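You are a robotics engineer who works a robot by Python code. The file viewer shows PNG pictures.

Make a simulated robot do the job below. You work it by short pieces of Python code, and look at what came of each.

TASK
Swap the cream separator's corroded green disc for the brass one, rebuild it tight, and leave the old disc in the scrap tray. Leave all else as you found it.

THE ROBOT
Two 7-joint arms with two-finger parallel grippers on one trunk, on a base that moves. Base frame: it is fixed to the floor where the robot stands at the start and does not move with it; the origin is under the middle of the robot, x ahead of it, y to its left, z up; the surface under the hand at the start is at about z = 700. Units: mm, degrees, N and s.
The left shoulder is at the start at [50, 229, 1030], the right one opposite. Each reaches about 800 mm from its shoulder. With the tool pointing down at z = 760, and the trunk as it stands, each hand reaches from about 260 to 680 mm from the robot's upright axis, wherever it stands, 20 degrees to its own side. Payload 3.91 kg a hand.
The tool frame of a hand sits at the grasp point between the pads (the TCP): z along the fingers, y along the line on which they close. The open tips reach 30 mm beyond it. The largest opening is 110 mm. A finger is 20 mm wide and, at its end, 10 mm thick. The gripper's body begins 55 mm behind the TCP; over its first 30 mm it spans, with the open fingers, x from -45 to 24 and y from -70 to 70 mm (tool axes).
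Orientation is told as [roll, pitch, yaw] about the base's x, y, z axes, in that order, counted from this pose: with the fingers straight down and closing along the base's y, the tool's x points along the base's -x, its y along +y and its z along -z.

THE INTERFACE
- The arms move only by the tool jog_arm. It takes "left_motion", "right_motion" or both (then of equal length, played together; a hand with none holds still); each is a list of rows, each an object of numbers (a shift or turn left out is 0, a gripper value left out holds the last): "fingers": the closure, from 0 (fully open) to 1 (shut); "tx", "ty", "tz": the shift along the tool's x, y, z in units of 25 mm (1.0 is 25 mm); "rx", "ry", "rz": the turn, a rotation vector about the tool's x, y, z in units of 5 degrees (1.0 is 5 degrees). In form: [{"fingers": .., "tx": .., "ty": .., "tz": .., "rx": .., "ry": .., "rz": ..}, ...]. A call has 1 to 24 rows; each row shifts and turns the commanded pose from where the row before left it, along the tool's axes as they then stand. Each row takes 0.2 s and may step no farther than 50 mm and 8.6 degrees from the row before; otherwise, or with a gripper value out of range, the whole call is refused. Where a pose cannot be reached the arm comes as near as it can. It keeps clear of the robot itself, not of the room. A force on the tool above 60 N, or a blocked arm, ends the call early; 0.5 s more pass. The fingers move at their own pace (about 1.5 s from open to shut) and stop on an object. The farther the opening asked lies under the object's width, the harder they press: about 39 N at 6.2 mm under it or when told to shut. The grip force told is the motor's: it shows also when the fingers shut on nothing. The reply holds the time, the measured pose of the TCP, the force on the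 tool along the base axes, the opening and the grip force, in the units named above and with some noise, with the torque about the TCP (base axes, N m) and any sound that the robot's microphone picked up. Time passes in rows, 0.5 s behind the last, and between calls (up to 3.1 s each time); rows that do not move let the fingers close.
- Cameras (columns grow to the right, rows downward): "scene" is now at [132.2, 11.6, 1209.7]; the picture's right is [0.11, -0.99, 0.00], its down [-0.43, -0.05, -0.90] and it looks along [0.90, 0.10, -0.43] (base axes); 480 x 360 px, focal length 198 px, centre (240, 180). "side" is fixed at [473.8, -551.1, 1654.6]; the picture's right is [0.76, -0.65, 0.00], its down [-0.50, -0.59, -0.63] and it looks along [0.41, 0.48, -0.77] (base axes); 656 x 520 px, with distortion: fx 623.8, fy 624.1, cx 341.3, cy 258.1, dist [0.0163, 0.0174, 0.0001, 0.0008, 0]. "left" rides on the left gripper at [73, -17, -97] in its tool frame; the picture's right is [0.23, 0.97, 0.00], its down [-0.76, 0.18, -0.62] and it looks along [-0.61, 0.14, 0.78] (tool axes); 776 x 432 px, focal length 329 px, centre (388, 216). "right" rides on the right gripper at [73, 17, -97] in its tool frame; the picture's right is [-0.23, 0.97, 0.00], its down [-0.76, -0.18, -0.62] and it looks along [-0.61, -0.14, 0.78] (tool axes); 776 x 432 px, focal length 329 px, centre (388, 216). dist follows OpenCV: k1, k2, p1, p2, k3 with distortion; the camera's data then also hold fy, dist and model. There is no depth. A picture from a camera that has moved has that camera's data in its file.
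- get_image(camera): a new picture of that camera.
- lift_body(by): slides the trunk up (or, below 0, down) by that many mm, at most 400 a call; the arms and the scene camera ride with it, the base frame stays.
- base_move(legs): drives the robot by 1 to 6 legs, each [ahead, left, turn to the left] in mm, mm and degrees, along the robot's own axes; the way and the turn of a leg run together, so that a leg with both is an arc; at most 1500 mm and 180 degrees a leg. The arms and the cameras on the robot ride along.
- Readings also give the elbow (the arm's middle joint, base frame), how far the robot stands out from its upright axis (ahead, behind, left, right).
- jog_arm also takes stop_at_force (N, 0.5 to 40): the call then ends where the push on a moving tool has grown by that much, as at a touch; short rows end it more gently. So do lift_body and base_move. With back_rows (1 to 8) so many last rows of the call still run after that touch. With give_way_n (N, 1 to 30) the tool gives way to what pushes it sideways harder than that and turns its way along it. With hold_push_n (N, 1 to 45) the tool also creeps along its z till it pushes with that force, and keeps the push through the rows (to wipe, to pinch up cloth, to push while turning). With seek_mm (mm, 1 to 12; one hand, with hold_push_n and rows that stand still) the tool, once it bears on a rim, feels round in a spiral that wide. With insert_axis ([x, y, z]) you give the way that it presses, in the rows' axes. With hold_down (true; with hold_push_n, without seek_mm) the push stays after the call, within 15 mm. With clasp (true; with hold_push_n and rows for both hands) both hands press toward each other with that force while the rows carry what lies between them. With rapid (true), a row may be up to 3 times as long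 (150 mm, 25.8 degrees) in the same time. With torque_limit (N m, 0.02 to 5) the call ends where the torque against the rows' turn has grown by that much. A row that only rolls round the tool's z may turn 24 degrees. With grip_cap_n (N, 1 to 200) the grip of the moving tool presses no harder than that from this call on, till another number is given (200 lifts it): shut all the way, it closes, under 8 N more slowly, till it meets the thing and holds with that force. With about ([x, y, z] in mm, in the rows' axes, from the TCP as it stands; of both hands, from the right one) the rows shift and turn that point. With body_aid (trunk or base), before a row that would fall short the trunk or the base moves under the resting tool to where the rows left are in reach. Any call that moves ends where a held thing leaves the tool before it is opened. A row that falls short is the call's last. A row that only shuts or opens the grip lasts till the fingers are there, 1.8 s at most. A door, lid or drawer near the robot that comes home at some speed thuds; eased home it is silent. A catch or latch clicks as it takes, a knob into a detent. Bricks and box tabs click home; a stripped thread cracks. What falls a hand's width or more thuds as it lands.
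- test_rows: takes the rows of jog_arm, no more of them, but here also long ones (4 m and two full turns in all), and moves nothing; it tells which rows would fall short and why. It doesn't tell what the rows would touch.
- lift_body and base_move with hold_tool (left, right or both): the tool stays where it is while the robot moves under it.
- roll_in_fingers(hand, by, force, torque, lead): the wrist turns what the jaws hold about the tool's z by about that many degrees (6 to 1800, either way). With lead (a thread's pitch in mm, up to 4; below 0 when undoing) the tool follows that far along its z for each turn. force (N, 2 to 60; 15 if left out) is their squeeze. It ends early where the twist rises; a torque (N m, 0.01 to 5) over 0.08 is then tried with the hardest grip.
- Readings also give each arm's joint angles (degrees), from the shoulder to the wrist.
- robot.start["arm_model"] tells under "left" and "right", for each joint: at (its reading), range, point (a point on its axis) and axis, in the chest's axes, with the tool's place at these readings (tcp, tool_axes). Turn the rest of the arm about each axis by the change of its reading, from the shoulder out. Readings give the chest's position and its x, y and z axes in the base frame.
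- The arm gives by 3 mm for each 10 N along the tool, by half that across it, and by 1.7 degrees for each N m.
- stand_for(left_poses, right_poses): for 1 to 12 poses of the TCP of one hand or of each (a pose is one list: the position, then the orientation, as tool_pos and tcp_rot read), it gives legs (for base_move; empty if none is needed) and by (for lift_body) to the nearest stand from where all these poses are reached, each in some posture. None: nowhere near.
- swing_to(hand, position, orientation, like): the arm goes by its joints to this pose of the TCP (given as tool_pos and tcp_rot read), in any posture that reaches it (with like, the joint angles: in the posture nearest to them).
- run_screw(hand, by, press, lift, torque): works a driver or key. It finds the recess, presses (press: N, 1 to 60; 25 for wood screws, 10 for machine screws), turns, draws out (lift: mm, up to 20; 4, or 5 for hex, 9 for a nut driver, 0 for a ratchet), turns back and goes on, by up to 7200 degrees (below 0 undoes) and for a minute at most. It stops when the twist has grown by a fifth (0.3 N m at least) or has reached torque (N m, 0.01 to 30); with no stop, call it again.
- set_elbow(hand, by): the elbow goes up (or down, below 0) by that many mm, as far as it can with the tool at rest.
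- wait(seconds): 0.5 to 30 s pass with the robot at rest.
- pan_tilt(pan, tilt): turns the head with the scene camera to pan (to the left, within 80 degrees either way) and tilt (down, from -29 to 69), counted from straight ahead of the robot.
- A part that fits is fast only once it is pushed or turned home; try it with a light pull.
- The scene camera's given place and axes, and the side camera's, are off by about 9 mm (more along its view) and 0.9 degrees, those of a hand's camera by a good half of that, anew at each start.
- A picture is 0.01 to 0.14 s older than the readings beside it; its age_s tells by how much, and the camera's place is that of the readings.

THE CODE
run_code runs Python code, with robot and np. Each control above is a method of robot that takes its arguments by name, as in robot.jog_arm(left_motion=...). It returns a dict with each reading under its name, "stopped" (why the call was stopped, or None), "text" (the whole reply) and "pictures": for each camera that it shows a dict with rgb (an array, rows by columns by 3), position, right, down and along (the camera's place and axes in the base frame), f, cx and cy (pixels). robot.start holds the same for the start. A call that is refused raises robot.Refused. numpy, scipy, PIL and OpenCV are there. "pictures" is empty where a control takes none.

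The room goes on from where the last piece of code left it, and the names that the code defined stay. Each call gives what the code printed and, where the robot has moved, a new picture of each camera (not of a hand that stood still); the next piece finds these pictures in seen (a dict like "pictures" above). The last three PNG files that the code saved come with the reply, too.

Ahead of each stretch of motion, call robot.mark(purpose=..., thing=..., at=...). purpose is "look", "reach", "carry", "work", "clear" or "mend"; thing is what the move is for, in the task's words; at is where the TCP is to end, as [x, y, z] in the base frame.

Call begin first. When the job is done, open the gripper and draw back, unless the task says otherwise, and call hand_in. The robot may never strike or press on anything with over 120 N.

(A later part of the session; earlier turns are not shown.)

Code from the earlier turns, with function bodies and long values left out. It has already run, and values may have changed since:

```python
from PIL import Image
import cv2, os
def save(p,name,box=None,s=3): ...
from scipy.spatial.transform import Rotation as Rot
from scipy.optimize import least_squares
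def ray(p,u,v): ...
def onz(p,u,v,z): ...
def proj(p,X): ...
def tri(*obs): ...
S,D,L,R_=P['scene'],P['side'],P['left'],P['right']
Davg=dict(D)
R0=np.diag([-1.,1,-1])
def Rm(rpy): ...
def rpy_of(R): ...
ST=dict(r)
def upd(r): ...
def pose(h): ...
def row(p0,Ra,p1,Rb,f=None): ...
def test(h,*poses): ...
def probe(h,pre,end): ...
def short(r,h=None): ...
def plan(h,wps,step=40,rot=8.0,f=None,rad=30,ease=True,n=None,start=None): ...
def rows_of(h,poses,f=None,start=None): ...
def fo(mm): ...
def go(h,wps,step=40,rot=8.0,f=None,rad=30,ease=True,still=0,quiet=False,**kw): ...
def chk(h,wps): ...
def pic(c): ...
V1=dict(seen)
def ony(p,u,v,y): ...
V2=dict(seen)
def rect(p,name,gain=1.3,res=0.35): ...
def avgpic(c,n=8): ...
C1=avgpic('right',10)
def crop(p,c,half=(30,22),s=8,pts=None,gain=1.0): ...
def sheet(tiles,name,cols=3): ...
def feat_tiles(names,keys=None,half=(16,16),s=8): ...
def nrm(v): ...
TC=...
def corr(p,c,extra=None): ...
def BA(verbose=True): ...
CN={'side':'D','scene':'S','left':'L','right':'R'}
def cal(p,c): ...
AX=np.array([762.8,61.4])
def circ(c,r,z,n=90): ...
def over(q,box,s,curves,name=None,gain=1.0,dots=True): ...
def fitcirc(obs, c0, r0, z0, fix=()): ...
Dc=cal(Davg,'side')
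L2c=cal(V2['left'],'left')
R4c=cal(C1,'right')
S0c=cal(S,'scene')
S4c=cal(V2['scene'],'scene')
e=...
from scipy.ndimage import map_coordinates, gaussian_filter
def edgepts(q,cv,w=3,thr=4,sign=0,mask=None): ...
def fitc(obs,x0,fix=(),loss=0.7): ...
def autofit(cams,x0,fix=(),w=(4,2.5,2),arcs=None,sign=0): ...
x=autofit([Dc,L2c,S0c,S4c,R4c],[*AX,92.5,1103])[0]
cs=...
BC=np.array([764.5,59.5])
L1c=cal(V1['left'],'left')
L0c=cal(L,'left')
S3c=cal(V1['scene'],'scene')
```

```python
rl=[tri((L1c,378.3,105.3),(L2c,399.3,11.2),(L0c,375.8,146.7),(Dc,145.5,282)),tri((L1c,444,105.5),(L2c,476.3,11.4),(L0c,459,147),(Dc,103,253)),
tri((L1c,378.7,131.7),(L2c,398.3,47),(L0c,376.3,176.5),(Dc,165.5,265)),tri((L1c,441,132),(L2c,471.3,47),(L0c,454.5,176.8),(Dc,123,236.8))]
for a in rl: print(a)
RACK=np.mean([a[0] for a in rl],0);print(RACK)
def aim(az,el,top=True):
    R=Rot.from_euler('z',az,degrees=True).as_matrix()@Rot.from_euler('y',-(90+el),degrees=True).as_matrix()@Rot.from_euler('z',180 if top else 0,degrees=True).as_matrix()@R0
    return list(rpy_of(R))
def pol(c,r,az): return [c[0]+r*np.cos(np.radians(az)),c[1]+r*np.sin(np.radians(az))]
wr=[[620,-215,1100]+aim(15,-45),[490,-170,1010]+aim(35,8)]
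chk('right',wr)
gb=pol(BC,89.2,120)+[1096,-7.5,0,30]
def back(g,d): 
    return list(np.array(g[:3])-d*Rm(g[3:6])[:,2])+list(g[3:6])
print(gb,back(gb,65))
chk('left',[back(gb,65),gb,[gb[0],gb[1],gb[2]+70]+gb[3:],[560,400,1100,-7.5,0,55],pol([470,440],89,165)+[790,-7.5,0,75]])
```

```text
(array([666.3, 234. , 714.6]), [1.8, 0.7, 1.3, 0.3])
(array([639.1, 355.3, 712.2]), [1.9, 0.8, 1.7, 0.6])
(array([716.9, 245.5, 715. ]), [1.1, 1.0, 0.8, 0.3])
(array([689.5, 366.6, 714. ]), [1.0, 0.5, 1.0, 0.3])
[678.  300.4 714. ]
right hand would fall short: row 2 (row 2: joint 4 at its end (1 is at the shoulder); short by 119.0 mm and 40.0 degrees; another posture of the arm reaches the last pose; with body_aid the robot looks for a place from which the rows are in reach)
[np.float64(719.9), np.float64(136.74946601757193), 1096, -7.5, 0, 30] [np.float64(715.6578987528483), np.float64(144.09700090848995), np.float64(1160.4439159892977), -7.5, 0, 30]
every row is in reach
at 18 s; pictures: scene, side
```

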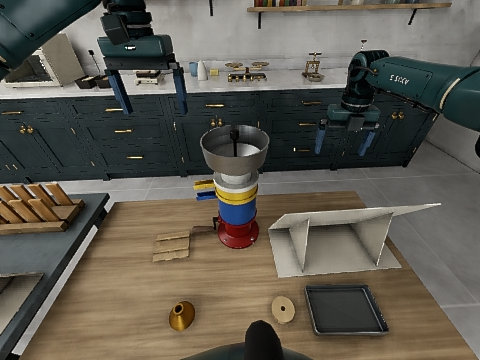

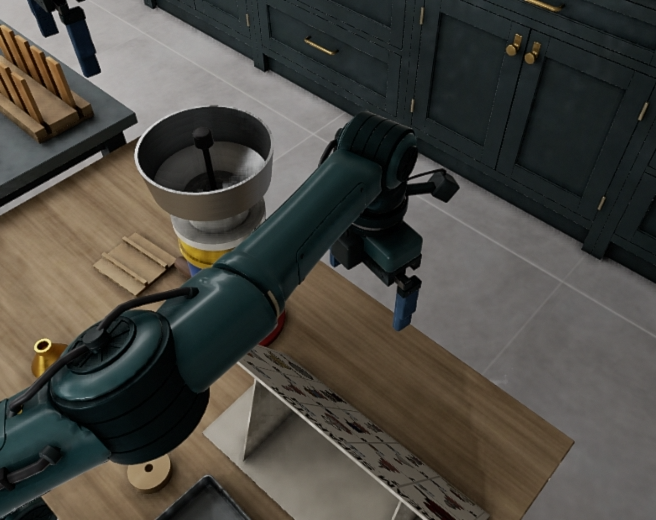

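```python
AM=robot.start['arm_model']
def fk(h,q,chest=None):
    m=AM[h];T=np.eye(4);pts=[]
    for i in range(7):
        p=np.array(m['point'][i]);a=nrm(m['axis'][i]);pts.append(T[:3,:3]@p+T[:3,3])
        Rj=Rot.from_rotvec(a*(q[i]-m['at'][i]),degrees=True).as_matrix();Tj=np.eye(4);Tj[:3,:3]=Rj;Tj[:3,3]=p-Rj@p;T=T@Tj
    c=np.array(ST['chest position'] if chest is None else chest);A=np.array(ST['chest axes']).T
    return c+A@(T[:3,:3]@m['tcp']+T[:3,3]),A@T[:3,:3]@np.array(m['tool_axes']).T,c+np.array(pts)@A.T
def ik(h,g,q0,chest=None,wq=0.02):
    rg=np.array(AM[h]['range']);Rg=Rm(g[3:6]);q0=np.clip(q0,rg[:,0]+.5,rg[:,1]-.5)
    def res(q):
        p,R,_=fk(h,q,chest);return np.r_[p-g[:3],Rot.from_matrix(Rg.T@R).as_rotvec(degrees=True)*3,wq*(q-q0)]
    s=least_squares(res,q0,bounds=(rg[:,0],rg[:,1]));return s.x,np.linalg.norm(s.fun[:6])
def postures(h,g,n=25,chest=None):
    rg=np.array(AM[h]['range']);rs=np.random.RandomState(0);out=[]
    for i in range(n):
        q,e=ik(h,g,rs.uniform(rg[:,0],rg[:,1]),chest,0.003)
        if e<1.5: out.append((np.min(np.minimum(q-rg[:,0],rg[:,1]-q)),q,fk(h,q,chest)[2][3]))
    for m,q,e in sorted(out,key=lambda a:-a[0])[:8]: print('margin %.0f'%m,q,'elbow',e)
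for hh in ('left','right'):
    p,R,pts=fk(hh,ST[hh+'_joint angles']);print(p,rpy_of(R),pts[3],ST[hh+'_tool_pos'],ST[hh+'_elbow'])
print('look');postures('right',[540,-140,1000]+aim(35,5))
print('look below');postures('right',[540,-140,1000]+aim(35,-25,False))
print('hold');postures('right',[760,60,860]+aim(15,-10))
for wr in ([[660,-215,1100]+aim(15,-45),[560,-140,1010]+aim(35,-5)],[[660,-200,1100]+aim(25,-45),[560,-110,1030]+aim(45,-15)],[[680,-200,1100]+aim(15,-45),[590,-120,1040]+aim(35,-20)]):
    chk('right',wr)
```

```text
[ 678.6  216.2 1235.8] [ 0. -0.  0.] [ 461.7  378.8 1295.5] [678.8, 216.3, 1235.5] [464.1, 381.6, 1293.0]
[ 794.5 -233.8 1079.1] [  0.1  -0.1 177.2] [ 502.2 -301.4 1261.9] [795.8, -233.9, 1078.6] [502.8, -296.9, 1263.9]
look
margin 11 [ -23.5   28.7  -10.   132.7 -105.5   10.6  -51.4] elbow [ 115.4 -375.   941.6]
margin 11 [-18.4  43.8 -20.6 132.7 114.9   6.1  94.9] elbow [ 152.  -438.5  977.4]
margin 11 [ -19.9   40.6  -17.9  132.7  -39.7   -3.2 -111.9] elbow [ 142.6 -425.8  968.6]
margin 11 [ -20.    40.5  -17.9  132.7  -38.7   -3.2 -113. ] elbow [ 142.4 -425.6  968.4]
margin 11 [  1.   61.8 -46.6 132.7 -79.1 -27.4 -61.6] elbow [ 222.9 -495.2 1041. ]
margin 11 [ -20.1   40.   -17.5  132.7  -31.4   -2.9 -120.5] elbow [ 141.2 -423.8  967.2]
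margin 11 [ -20.7   38.7  -16.5  132.7   -2.1   -2.5 -150.4] elbow [ 137.6 -418.3  963.8]
margin 11 [ -20.8   38.3  -16.2  132.7    6.9   -2.5 -159.6] elbow [ 136.6 -416.8  962.9]
look below
margin 0 [  -7.8   37.6  -13.3  143.9 -149.7   53.9 -171.3] elbow [ 191.8 -414.7  951.6]
margin 0 [  -3.6   48.   -20.2  143.9 -154.5   48.6 -158.7] elbow [ 211.7 -454.7  986.8]
margin 0 [-10.  -14.9   8.4 144.   33.  -84.3 -40.3] elbow [ 173.6 -152.2  900.9]
margin 0 [-11.6   8.8  -0.7 144.   35.3 -70.5 -19.7] elbow [ 164.2 -276.   896. ]
margin 0 [ -7.9  37.3 -13.1 144.   30.4 -54.1   8.3] elbow [ 191.2 -413.2  950.5]
margin 0 [ -7.   40.2 -14.8 144.   29.3 -52.5  11.7] elbow [ 196.2 -425.2  959.6]
margin 0 [ -6.5  41.7 -15.7 144.   28.7 -51.8  13.4] elbow [ 199.  -431.2  964.5]
margin 0 [ 22.3  67.5 -51.4 144.    8.7 -41.3  54.3] elbow [ 268.2 -509.5 1082. ]
hold
margin 28 [ 49.5   4.7 -88.3  63.6 -39.5 -48.4 -74.2] elbow [ 443.2 -234.7  999. ]
margin 27 [ 44.    4.1 -78.8  63.6 -44.5 -44.6 -80.1] elbow [ 425.2 -231.7  979.5]
margin 27 [  59.1    3.6 -104.9   63.6  -30.3  -54.1  -63.8] elbow [ 470.3 -229.4 1036.2]
margin 26 [ 40.8   3.3 -73.   63.6 132.6  42.1  96.4] elbow [ 413.8 -227.8  968.8]
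margin 20 [ 29.4  -2.7 -51.6  63.6 -57.7 -31.5 -97. ] elbow [ 369.1 -198.8  937.2]
margin 20 [ 29.3  -2.8 -51.4  63.6 -57.8 -31.5 -97.1] elbow [ 368.7 -198.5  937. ]
margin 19 [  71.5   -2.6 -128.1   63.6  -16.1  -59.8  -48.2] elbow [ 495.5 -199.5 1090.2]
margin 19 [ 27.6  -4.2 -47.9  63.6 120.7  29.5  80.5] elbow [ 361.4 -191.6  933.5]
every row is in reach
every row is in reach
every row is in reach
at 18 s; pictures: scene, side
```

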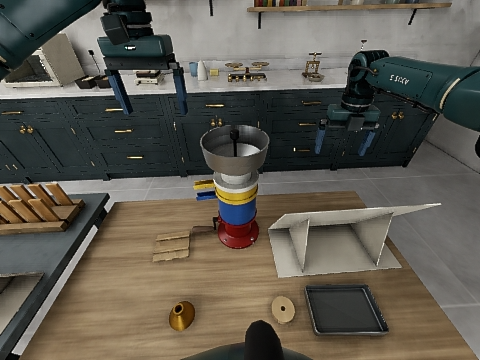

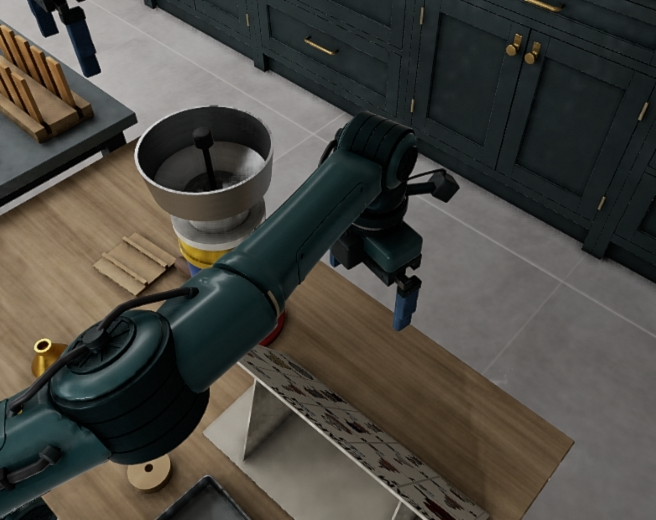

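```python
for wr in ([[660,-215,1100]+aim(15,-45),[550,-140,1000]+aim(35,5)],[[660,-215,1100]+aim(15,-45),[560,-140,1040]+aim(30,-10),[550,-130,990]+aim(35,5)]):
    chk('right',wr)
    q=np.array(ST['right_joint angles'])
    for p,R in plan('right',wr)[::2]:
        q,e=ik('right',list(p)+list(rpy_of(R)),q);pts=fk('right',q)[2]
        print(p,q,pts[3],round(e,1))
```

```text
every row is in reach
[ 784.8 -232.4 1080.3] [ 105.9   23.1 -112.    49.4  -70.    84.7   24.6] [ 489.7 -333.8 1273. ] 0.0
[ 740.7 -226.2 1087.3] [ 112.2   39.9 -111.7   83.9  -82.3   69.5   38.1] [ 440.5 -413.7 1287.5] 0.0
[ 696.7 -220.1 1094.2] [ 114.7   52.5 -111.4  107.4  -99.6   59.8   48.9] [ 394.2 -463.7 1278.6] 0.0
[ 655.9 -210.1 1092.1] [ 111.7   63.2 -110.6  125.2 -122.3   52.7   59.9] [ 354.3 -497.3 1251.5] 0.0
[ 622.4 -189.4 1065.8] [  97.5   70.5 -109.   135.9 -156.7   43.9   76.8] [ 327.7 -514.8 1209.7] 0.0
[ 590.2 -167.4 1036.6] [   0.4   50.1  -19.2  138.7 -164.    37.9   35.2] [ 226.7 -462.5  996.4] 0.1
[ 558.  -145.5 1007.3] [ -16.7   38.6  -15.3  133.6 -164.    10.5   15. ] [ 154.1 -418.3  959.6] 0.0
every row is in reach
[ 784.8 -232.4 1080.3] [ 105.9   23.1 -112.    49.4  -70.    84.7   24.6] [ 489.7 -333.9 1273. ] 0.0
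[ 740.6 -226.2 1087.3] [ 112.2   39.9 -111.7   84.   -82.3   69.5   38.1] [ 440.3 -413.8 1287.5] 0.0
[ 696.5 -220.1 1094.2] [ 114.7   52.6 -111.4  107.5  -99.6   59.8   49. ] [ 394.  -463.9 1278.5] 0.0
[ 653.7 -208.3 1093.7] [ 111.9   63.2 -110.5  125.7 -122.3   53.1   60.1] [ 354.3 -497.2 1252.2] 0.0
[ 611.5 -178.6 1070.9] [  98.3   69.4 -108.9  138.4 -156.8   47.    77.5] [ 332.6 -512.6 1212.2] 0.0
[ 571.3 -148.4 1045.2] [  -1.2   43.7  -18.2  143.1 -164.    44.5   28.2] [ 220.4 -438.8  971.6] 0.1
[ 552.5 -132.5 1002.4] [ -17.2   35.7  -16.9  133.8 -164.    11.4   11.1] [ 149.1 -405.   950.8] 0.0
at 18 s; pictures: scene, side
```

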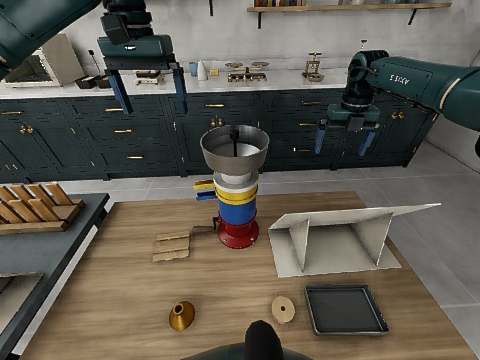

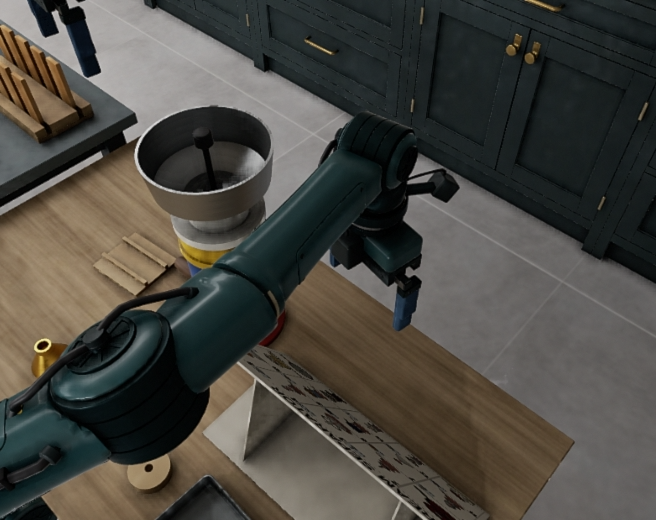

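```python
wr=[[660,-215,1100]+aim(15,-45),[550,-140,1000]+aim(35,5)]
chk('right',wr+[[640,25,880]+aim(15,-10),[760,60,860]+aim(15,-10)])
q0=np.array(ST['right_joint angles']);q1,e=ik('right',wr[1],np.array([-15,40,-18,130,-40,-3,-112.]));print(q1,e)
for t in np.linspace(0,1,9):
    p,R,pts=fk('right',q0+(q1-q0)*t);print(p,R[:,2],pts[3],pts[5])
```

```text
right hand would fall short: row 3, 4 (row 3: the arm would meet the robot's body; short by 121.0 mm and 14.0 degrees; another posture of the arm reaches the last pose; with body_aid the robot looks for a place from which the rows are in reach)
[ -17.2   41.1  -19.2  131.3  -39.1   -3.8 -111.3] 0.0007098405430730996
[ 794.5 -233.8 1079.1] [-0. -0. -1.] [ 502.2 -301.4 1261.9] [ 795.  -233.5 1269.1]
[ 756.  -137.5  961.2] [-0.1  0.3 -0.9] [ 504.3 -316.3 1187. ] [ 776.2 -196.6 1140.7]
[696.7 -51.7 900.8] [-0.2  0.6 -0.8] [ 487.2 -331.6 1115.4] [ 730.  -167.9 1047.4]
[643.8   7.3 889.9] [-0.2  0.8 -0.5] [ 452.5 -347.4 1052. ] [ 672.6 -152.9  987.9]
[610.4  30.3 908.2] [-0.   1.  -0.2] [ 403.4 -363.5 1001.2] [ 613.9 -153.8  955.2]
[594.6  17.1 935.6] [ 0.2  1.  -0. ] [ 344.1 -379.8  966. ] [ 557.1 -169.1  942. ]
[585.5 -24.5 960.4] [0.4 0.9 0.1] [ 279.2 -396.1  948.7] [ 502.  -194.3  943.4]
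[572.4 -81.5 980.6] [0.7 0.7 0.1] [ 214.2 -412.2  949.5] [ 447.8 -223.   957.4]
[ 550. -140. 1000.] [0.8 0.6 0.1] [ 154.2 -427.9  967.4] [ 395.  -248.6  983.4]
at 18 s; pictures: scene, side
```

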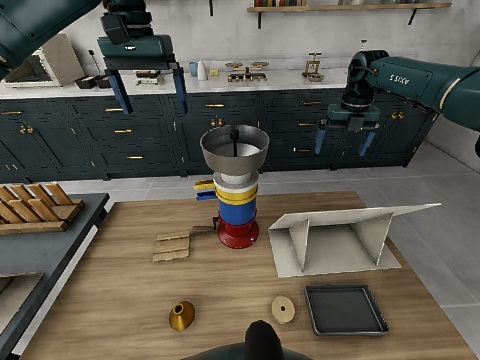

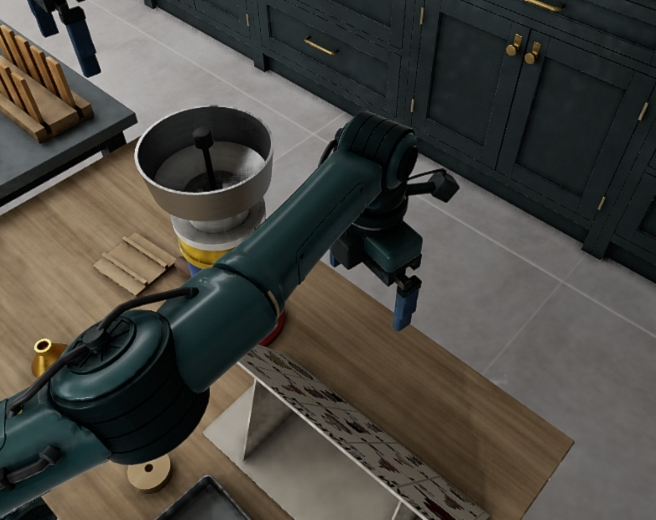

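```python
for wr in ([[660,-215,1100]+aim(15,-45),[550,-140,1000]+aim(35,5)],[[660,-215,1100]+aim(15,-45),[555,-150,1010]+aim(38,0)],[[660,-225,1100]+aim(25,-45),[540,-130,1010]+aim(50,0)],[[660,-225,1100]+aim(20,-45),[560,-150,1050]+aim(40,0)]):
    chk('right',wr+[[620,-40,1060]+aim(25,-35),[762,61,1040]+aim(25,-62),[762,61,950]+aim(25,-62),[762,61,1040]+aim(25,-62),[520,-100,1040]+aim(0,-62),[520,-280,760]+aim(0,-62)])
```

```text
code24:2: UserWarning: Gimbal lock detected. Setting third angle to zero since it is not possible to uniquely determine all angles.
  for wr in ([[660,-215,1100]+aim(15,-45),[550,-140,1000]+aim(35,5)],[[660,-215,1100]+aim(15,-45),[555,-150,1010]+aim(38,0)],[[660,-225,1100]+aim(25,-45),[540,-130,1010]+aim(50,0)],[[660,-225,1100]+aim(20,-45),[560,-150,1050]+aim(40,0)]):
right hand would fall short: row 3, 4, 5, 6, 7, 8 (row 3: joint 5 at its end (1 is at the shoulder); short by 59.0 mm and 17.0 degrees; another posture of the arm reaches the last pose; with body_aid the robot looks for a place from which the rows are in reach)
right hand would fall short: row 3 (row 3: joint 5 at its end (1 is at the shoulder); short by 50.0 mm and 13.0 degrees; another posture of the arm reaches the last pose; with body_aid the robot looks for a place from which the rows are in reach)
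every row is in reach
every row is in reach
at 18 s; pictures: scene, side
```

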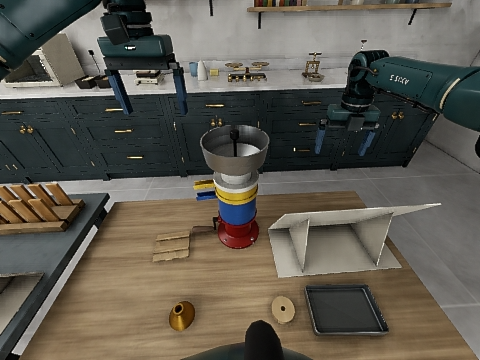

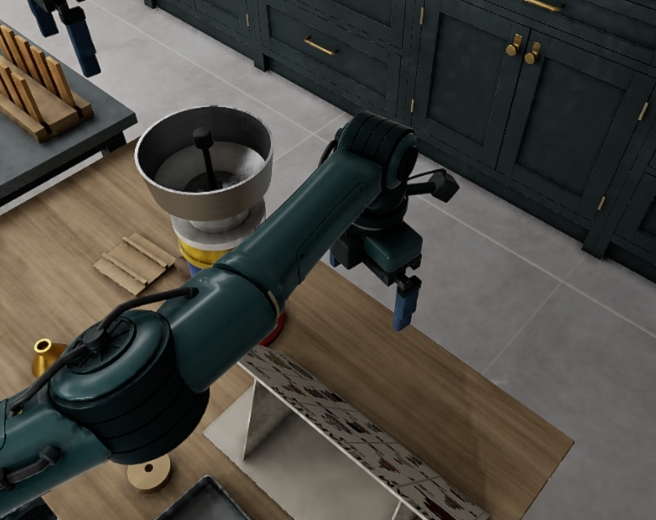

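```python
import warnings;warnings.filterwarnings('ignore')
def go2(wl,wr,fl=None,fr=None,step=40,rot=8.0,rad=30,**kw):
    n=max(len(plan('left',wl,step,rot,rad=rad)),len(plan('right',wr,step,rot,rad=rad)))
    a=rows_of('left',plan('left',wl,step,rot,rad=rad,n=n),fl);b=rows_of('right',plan('right',wr,step,rot,rad=rad,n=n),fr)
    k=int(np.ceil(n/24));m=int(np.ceil(n/k))
    for i in range(0,n,m):
        r=upd(robot.jog_arm(left_motion=a[i:i+m],right_motion=b[i:i+m],**kw))
        if r['stopped']:break
    short(r);return r
RPARK=[540,-130,1015]+aim(50,0)
robot.mark(purpose='reach',thing='milk bowl',at=back(gb,55)[:3])
r=go2([back(gb,55)],[[660,-225,1105]+aim(25,-45),RPARK],fl=fo(40))
```

```text
t=22.4 stopped=None
 left pos [ 715.8  142.3 1151.5] rot [-7.4  0.3 29.9] F [-0.4  0.3  1.5] T [0.0, 0.0, -0.02] open 40.5 grip 0.0 q [105.   27.9 -89.4  71.2 102.6 -94.4  74.6]
 right pos [ 537.4 -129.7 1016.3] rot [134.9  89.9   4.7] F [ 0.4 -0.2 -0.3] T [-0.01, 0.0, -0.02] open 110.2 grip 0.0 q [  -5.6   59.6  -27.9  132.  -165.1   -1.8   30.5]
  >> left joints allow a turn about the tool's z of: [240.0, -100.0]
  >> right joints allow a turn about the tool's z of: [210.0, -200.0]
  >> stops so far: 1
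at 22 s; pictures: scene, right, left, side
```

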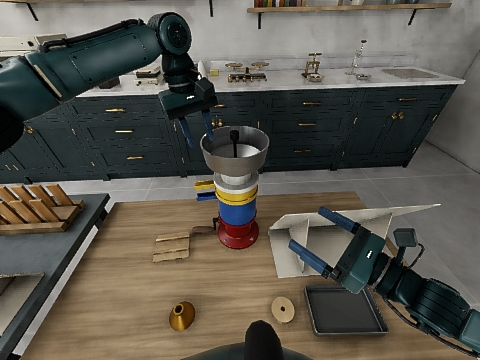

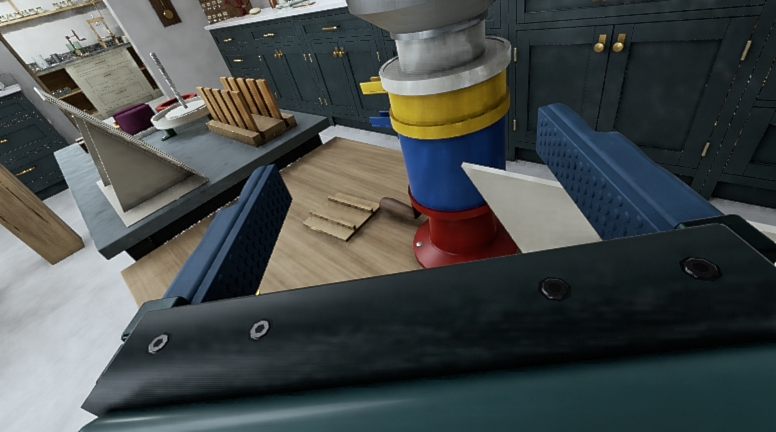

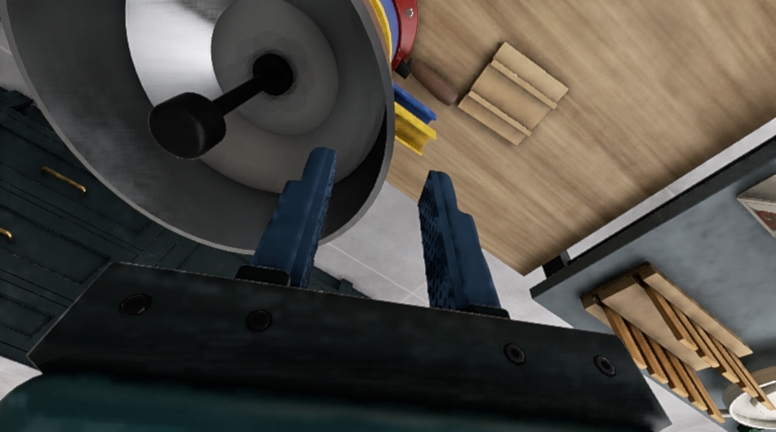

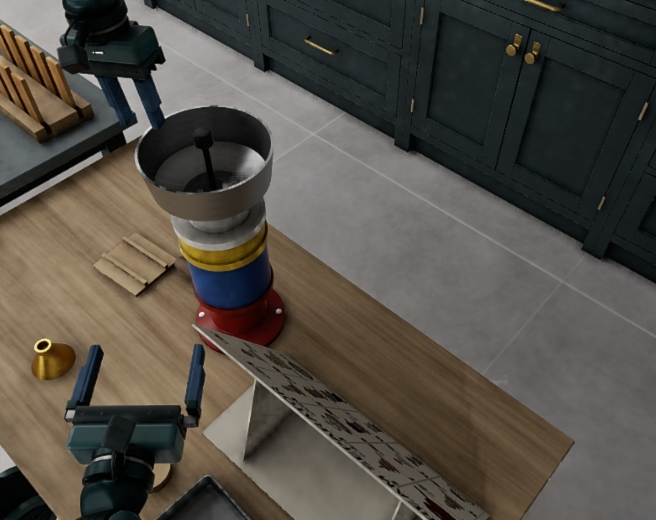

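```python
V4=dict(seen);R5=cal(avgpic('right',5),'right');L3=cal(avgpic('left',5),'left')
print('outer',autofit([L3],[*BC,92,1102.5],fix=(3,),w=(4,2,2)))
print('inner',autofit([L3],[*BC,88.5,1102.5],fix=(3,),w=(3,2,2)))
print('kink',autofit([L3,L2c,Dc],[*BC,82,1044],w=(6,3,2),arcs=[(290,90),(280,40),(20,130)]))
cs=[circ(BC,92,1102.5,180),circ(BC,88.5,1102.5,180),circ(BC,82,1044),circ(BC,11,1125),circ(BC,42,1020)]
over(L3,(0,0,480,270),3,cs,'a.png',1.4)
cs=[circ(BC,84,1043),circ(BC,46,1015),circ(AX,70,981),circ(AX,70,970),circ(AX,69,921),circ(AX,65,820),circ(AX,44,980)]
over(R5,(330,0,540,280),5,cs,'b.png',1.2)
```

```text
outer (array([ 766.9,   61.4,   91.6, 1102.5]), 0.33, 63)
inner (array([ 766.2,   61.8,   88.4, 1102.5]), 0.24, 45)
kink (array([ 765.6,   61.4,   83.6, 1042.2]), 0.29, 85)
at 22 s; pictures: a.png, b.png
```

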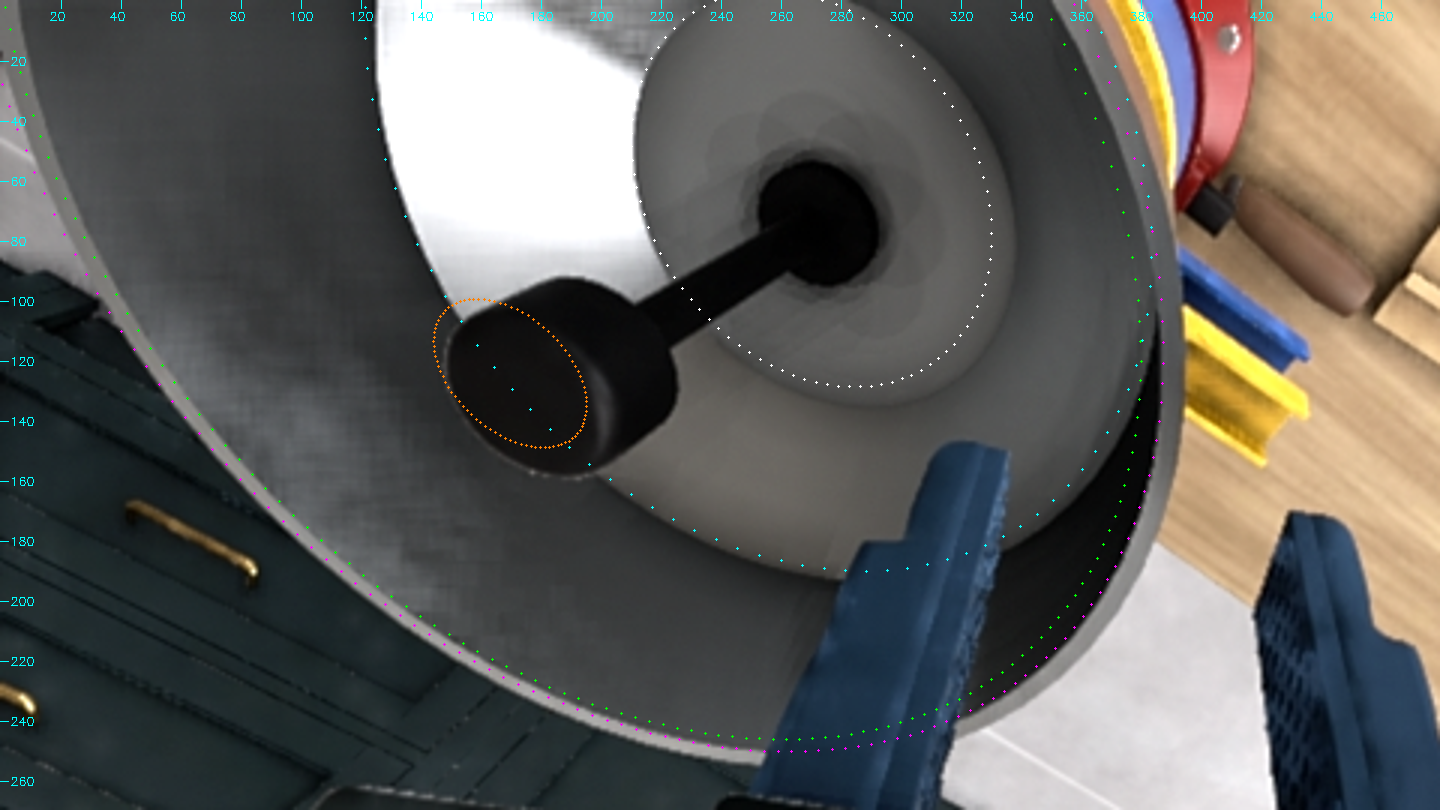

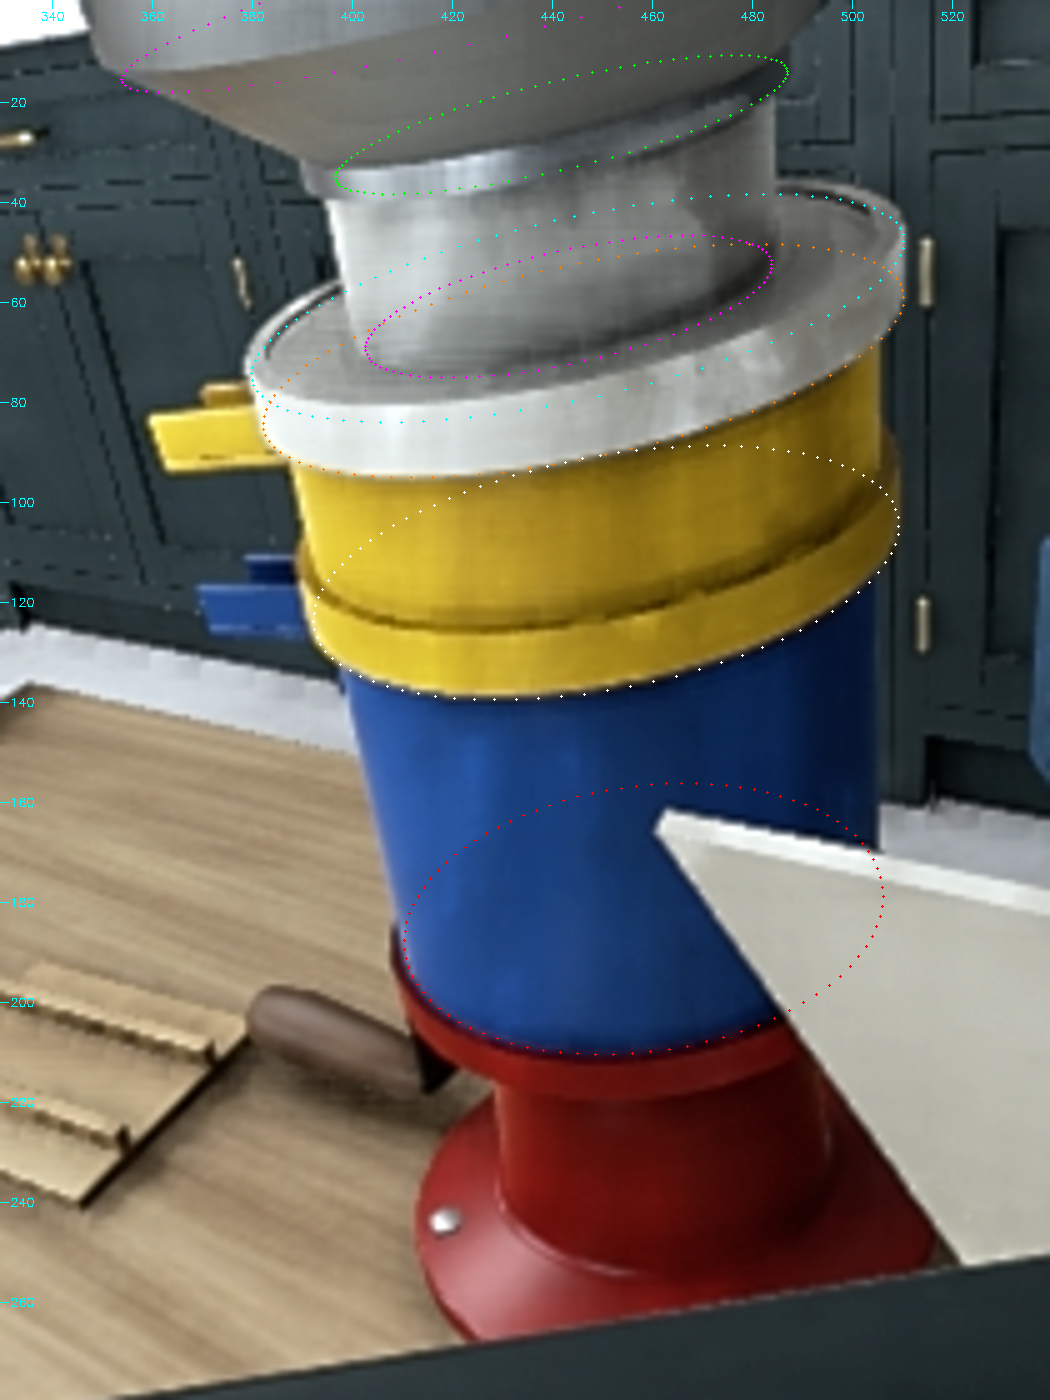

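```python
def handcam(h,n=4):
    rs=[robot.get_image(camera=h) for i in range(n)]
    p=dict(rs[-1]['pictures'][h]);p['rgb']=np.mean([i['pictures'][h]['rgb'].astype(float) for i in rs],0).astype(np.uint8)
    pp,RR=pose(h);t=TC[CN[h]]
    print('given cam in tool',RR.T@(p['position']-pp))
    q=dict(p);q['position']=pp+RR@t['position']
    for k in('right','down','along'): q[k]=RR@t[k]
    return cal(q,h)
print(robot.get_image(camera='left').keys())
L3=handcam('left')
print('outer',autofit([L3],[766.5,61.6,91.6,1102.5],fix=(3,),w=(3,2,2)))
print('inner',autofit([L3],[766.5,61.6,88.4,1102.5],fix=(3,),w=(3,2,2)))
print('outer z free',autofit([L3,L2c,Dc],[766.5,61.6,91.6,1102.5],w=(3,2,2)))
```

```text
dict_keys(['stopped', 'text', 'taken', 'pictures'])
given cam in tool [ 71.8 -16.4 -96.7]
outer (array([ 767.2,   60.3,   92.2, 1102.5]), 0.25, 57)
inner (array([ 765. ,   61.1,   90.1, 1102.5]), 0.16, 70)
outer z free (array([ 766.6,   60.1,   91.4, 1103.2]), 0.48, 198)
at 22 s; pictures: none, as the robot has not moved
```

```python
BC=np.array([766.5,60.5])
gb=pol(BC,89.3,120)+[1094,-4.8,0,30]
robot.mark(purpose='reach',thing='milk bowl',at=gb[:3])
r=go('left',[gb],step=20,f=fo(22))
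r=upd(robot.jog_arm(left_motion=[{'fingers':1.0},{'tx':0},{'tx':0}]));short(r,'left')
```

```text
t=23.5 stopped=None
 left pos [ 723.2  135.1 1095.9] rot [-4.8 -0.2 30. ] F [ 0.  -0.5  0.6] T [0.03, 0.03, -0.03] open 22.3 grip 0.1 q [ 99.9  26.  -91.4  71.   98.5 -91.   75.2]
  >> left joints allow a turn about the tool's z of: [240.0, -100.0]
  >> stops so far: 1
t=24.7 stopped=None
 left pos [ 722.7  133.8 1097.9] rot [-5.9 -0.2 29.5] F [-2.3  0.   4.3] T [-0.53, -0.27, -0.2] open 3.7 grip 38.9 q [ 99.9  26.7 -90.9  71.8  98.7 -90.3  74.9]
  >> left joints allow a turn about the tool's z of: [240.0, -100.0]
  >> stops so far: 1
at 25 s; pictures: scene, right, left, side
```

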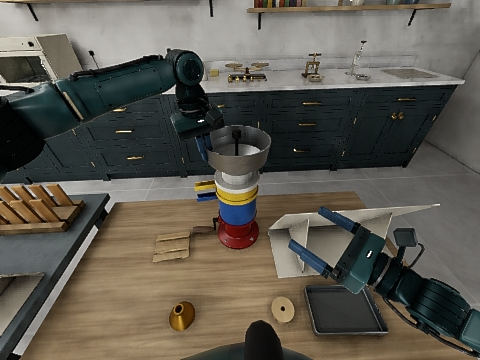

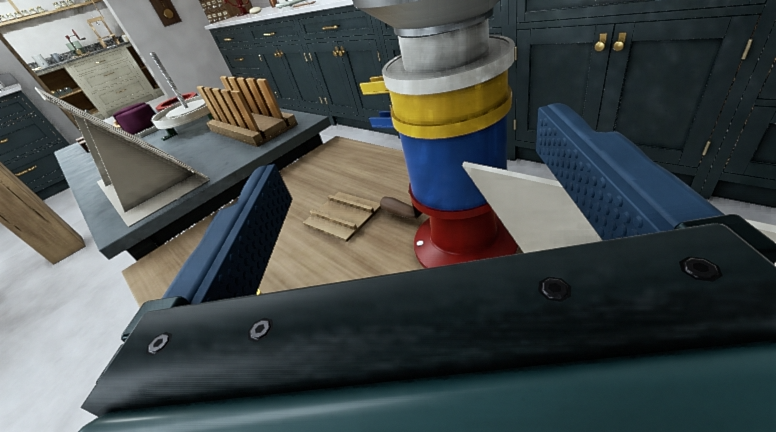

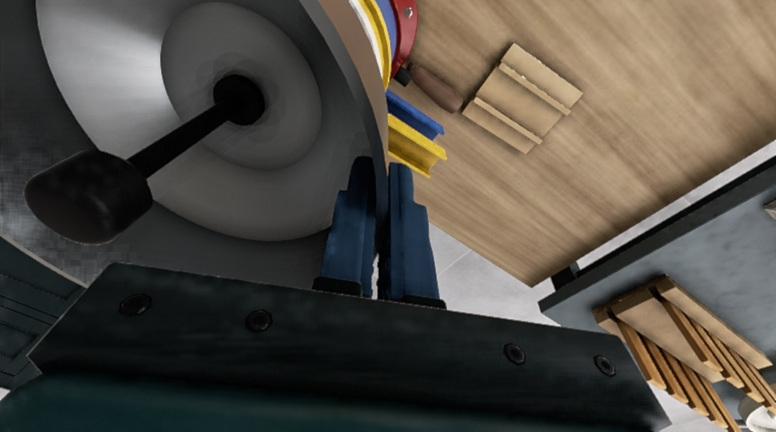

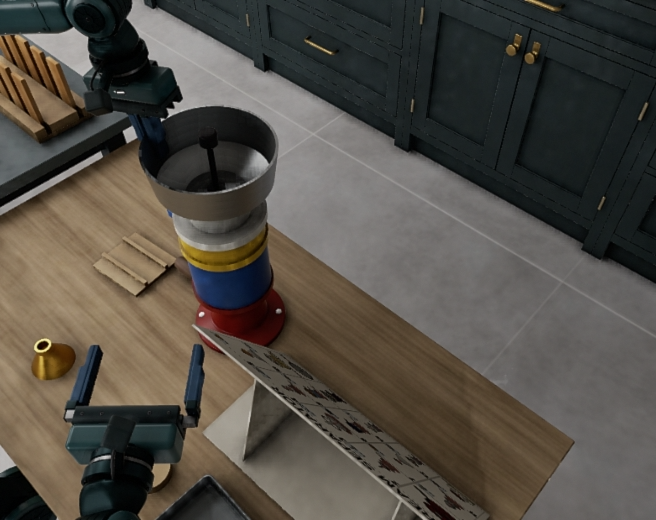

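```python
def circ3(x,r,dz=0,n=120):
    # x: centre(3), tilt rotvec x,y (deg); circle of radius r at dz along the part's axis
    Rr=Rot.from_rotvec([x[3],x[4],0],degrees=True).as_matrix()
    return np.array(x[:3])+circ([0,0],r,dz,n)@Rr.T
def fit3(items,x0,w=(6,4,2.5,2),fix=()):
    # items: (cam,r,dz,arc)
    x=np.array(x0,float);free=[k for k in range(5) if k not in fix]
    for ww in w:
        obs=[]
        for q,r,dz,arc in items:
            m=None if not arc else (lambda i,u,a0=arc[0],a1=arc[1]:((i*3-a0)%360)<=((a1-a0)%360))
            obs.append((q,r,dz,np.array(edgepts(q,circ3(x,r,dz),ww,mask=m))))
        def f(y):
            xx=x.copy();xx[free]+=y;out=[]
            for q,r,dz,pts in obs:
                if not len(pts): continue
                cv=proj(q,circ3(xx,r,dz,720));i=np.argmin(((cv[None]-pts[:,None])**2).sum(2),1);t=cv[(i+1)%720]-cv[i-1];t/=np.linalg.norm(t,axis=1)[:,None]
                d=pts-cv[i];out+=list(d[:,0]*t[:,1]-d[:,1]*t[:,0])
            return np.array(out)
        s=least_squares(f,np.zeros(len(free)),loss='cauchy',f_scale=.7,jac=lambda y:np.stack([(f(y+.03*e)-f(y-.03*e))/.06 for e in np.eye(len(free))],1))
        x[free]+=s.x
    return x,round(float(np.median(np.abs(s.fun))),2),len(s.fun)
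D5=cal(avgpic('side',4),'side');S5=cal(avgpic('scene',4),'scene');L5=handcam('left');R6=cal(avgpic('right',4),'right')
x0,e,n=fit3([(Dc,91.6,0,None),(S4c,91.6,0,None),(Dc,83.6,-60.3,(20,130))],[*BC,1102.5,0,0]);print(x0,e,n)
x1,e,n=fit3([(D5,91.6,0,(200,100)),(S5,91.6,0,(150,90)),(D5,83.6,-60.3,(20,120))],[770,55,1105,2,1]);print(x1,e,n)
sheet([over(R5,(330,0,540,240),3.4,[]),over(R6,(330,0,540,240),3.4,[])],'a.png',2)
over(D5,(120,90,300,280),5,[circ3(x1,91.6),circ3(x1,83.6,-60.3)],'b.png',1.3)
over(L5,(0,0,480,270),3,[circ3(x1,91.6),circ3(x1,83.6,-60.3),circ3(x1,44,-82)],'c.png',1.3)
```

```text
given cam in tool [ 72.5 -16.5 -97. ]
[ 767.    59.6 1102.    -0.8    0.4] 0.42 228
[ 764.4   54.9 1106.    -0.2    2.1] 0.28 188
at 25 s; pictures: a.png, b.png, c.png
```

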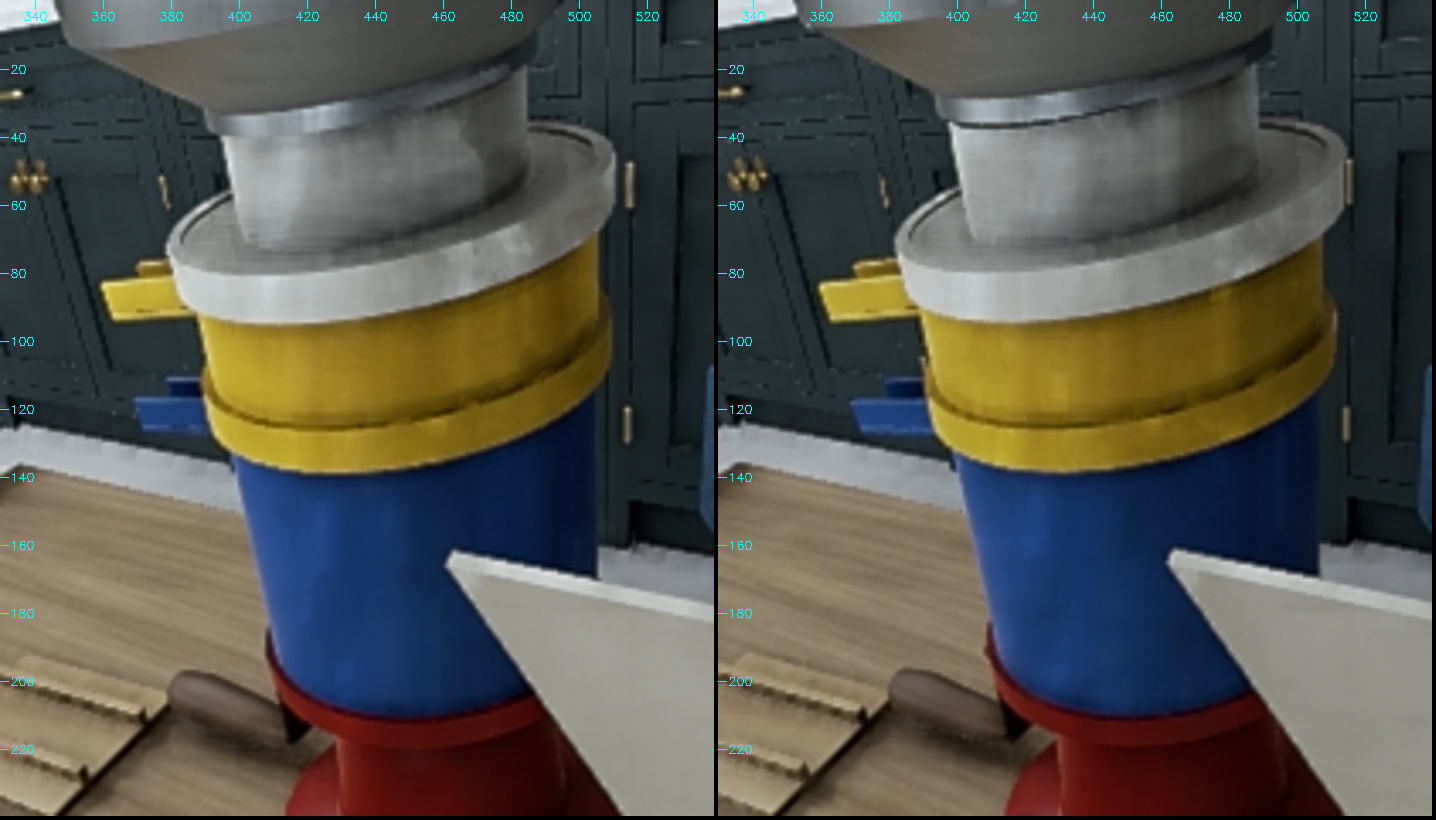

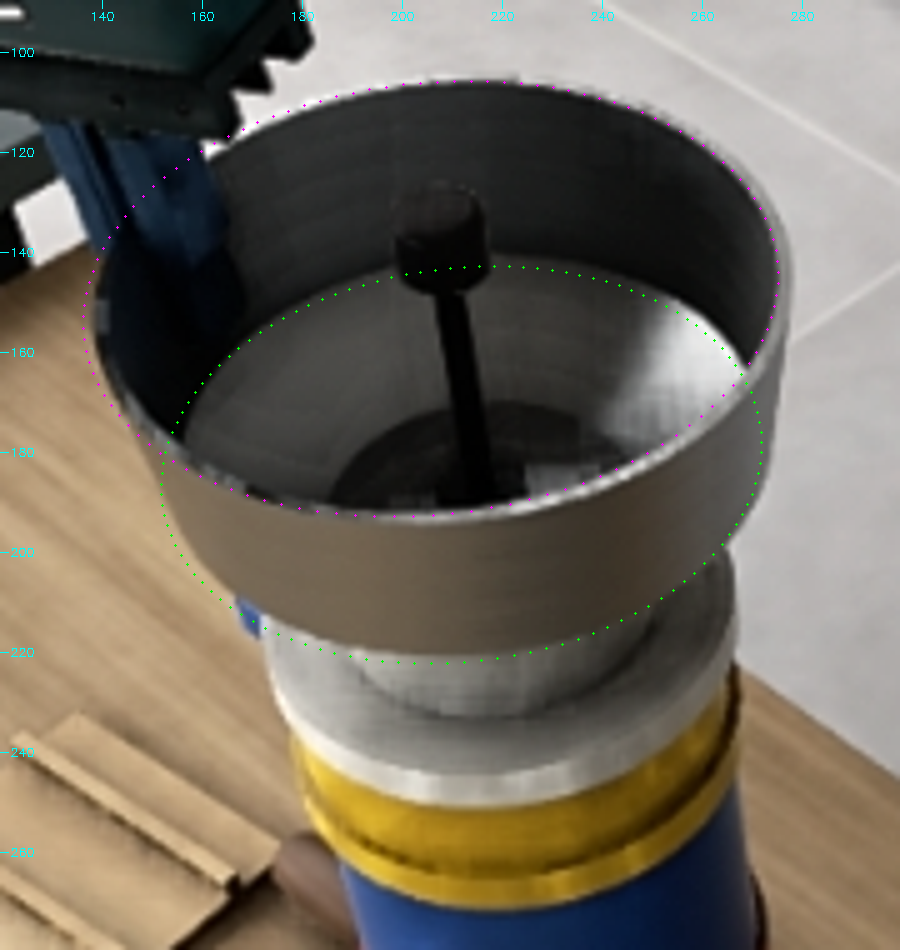

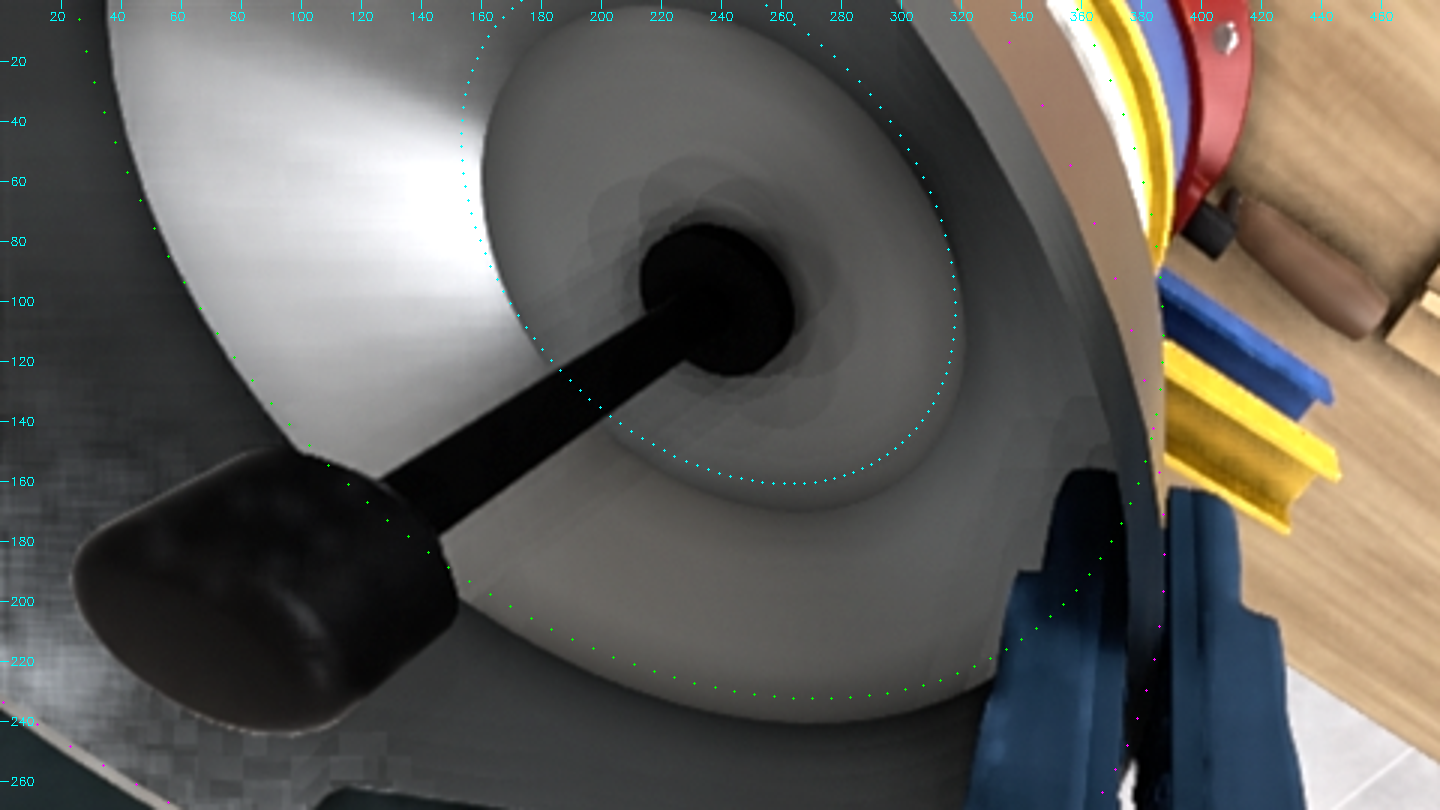

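```python
robot.mark(purpose='carry',thing='milk bowl',at=[723,134,1125])
p,_=pose('left')
r=go('left',[[p[0],p[1],p[2]+28,-7.2,-0.2,29.3]],step=9,still=2)
R7=cal(avgpic('right',4),'right');over(R7,(330,0,540,140),6,[],'a.png',1.2)
```

```text
t=26.2 stopped=None
 left pos [ 725.1  136.8 1121.4] rot [-6.  -0.2 29.9] F [-0.1  0.3 -3.7] T [0.24, 0.14, 0.01] open 3.6 grip 38.7 q [103.2  25.9 -91.7  69.6 101.2 -92.3  74.2]
  >> left joints allow a turn about the tool's z of: [240.0, -100.0]
  >> stops so far: 1
at 26 s; pictures: scene, right, left, side, a.png
```

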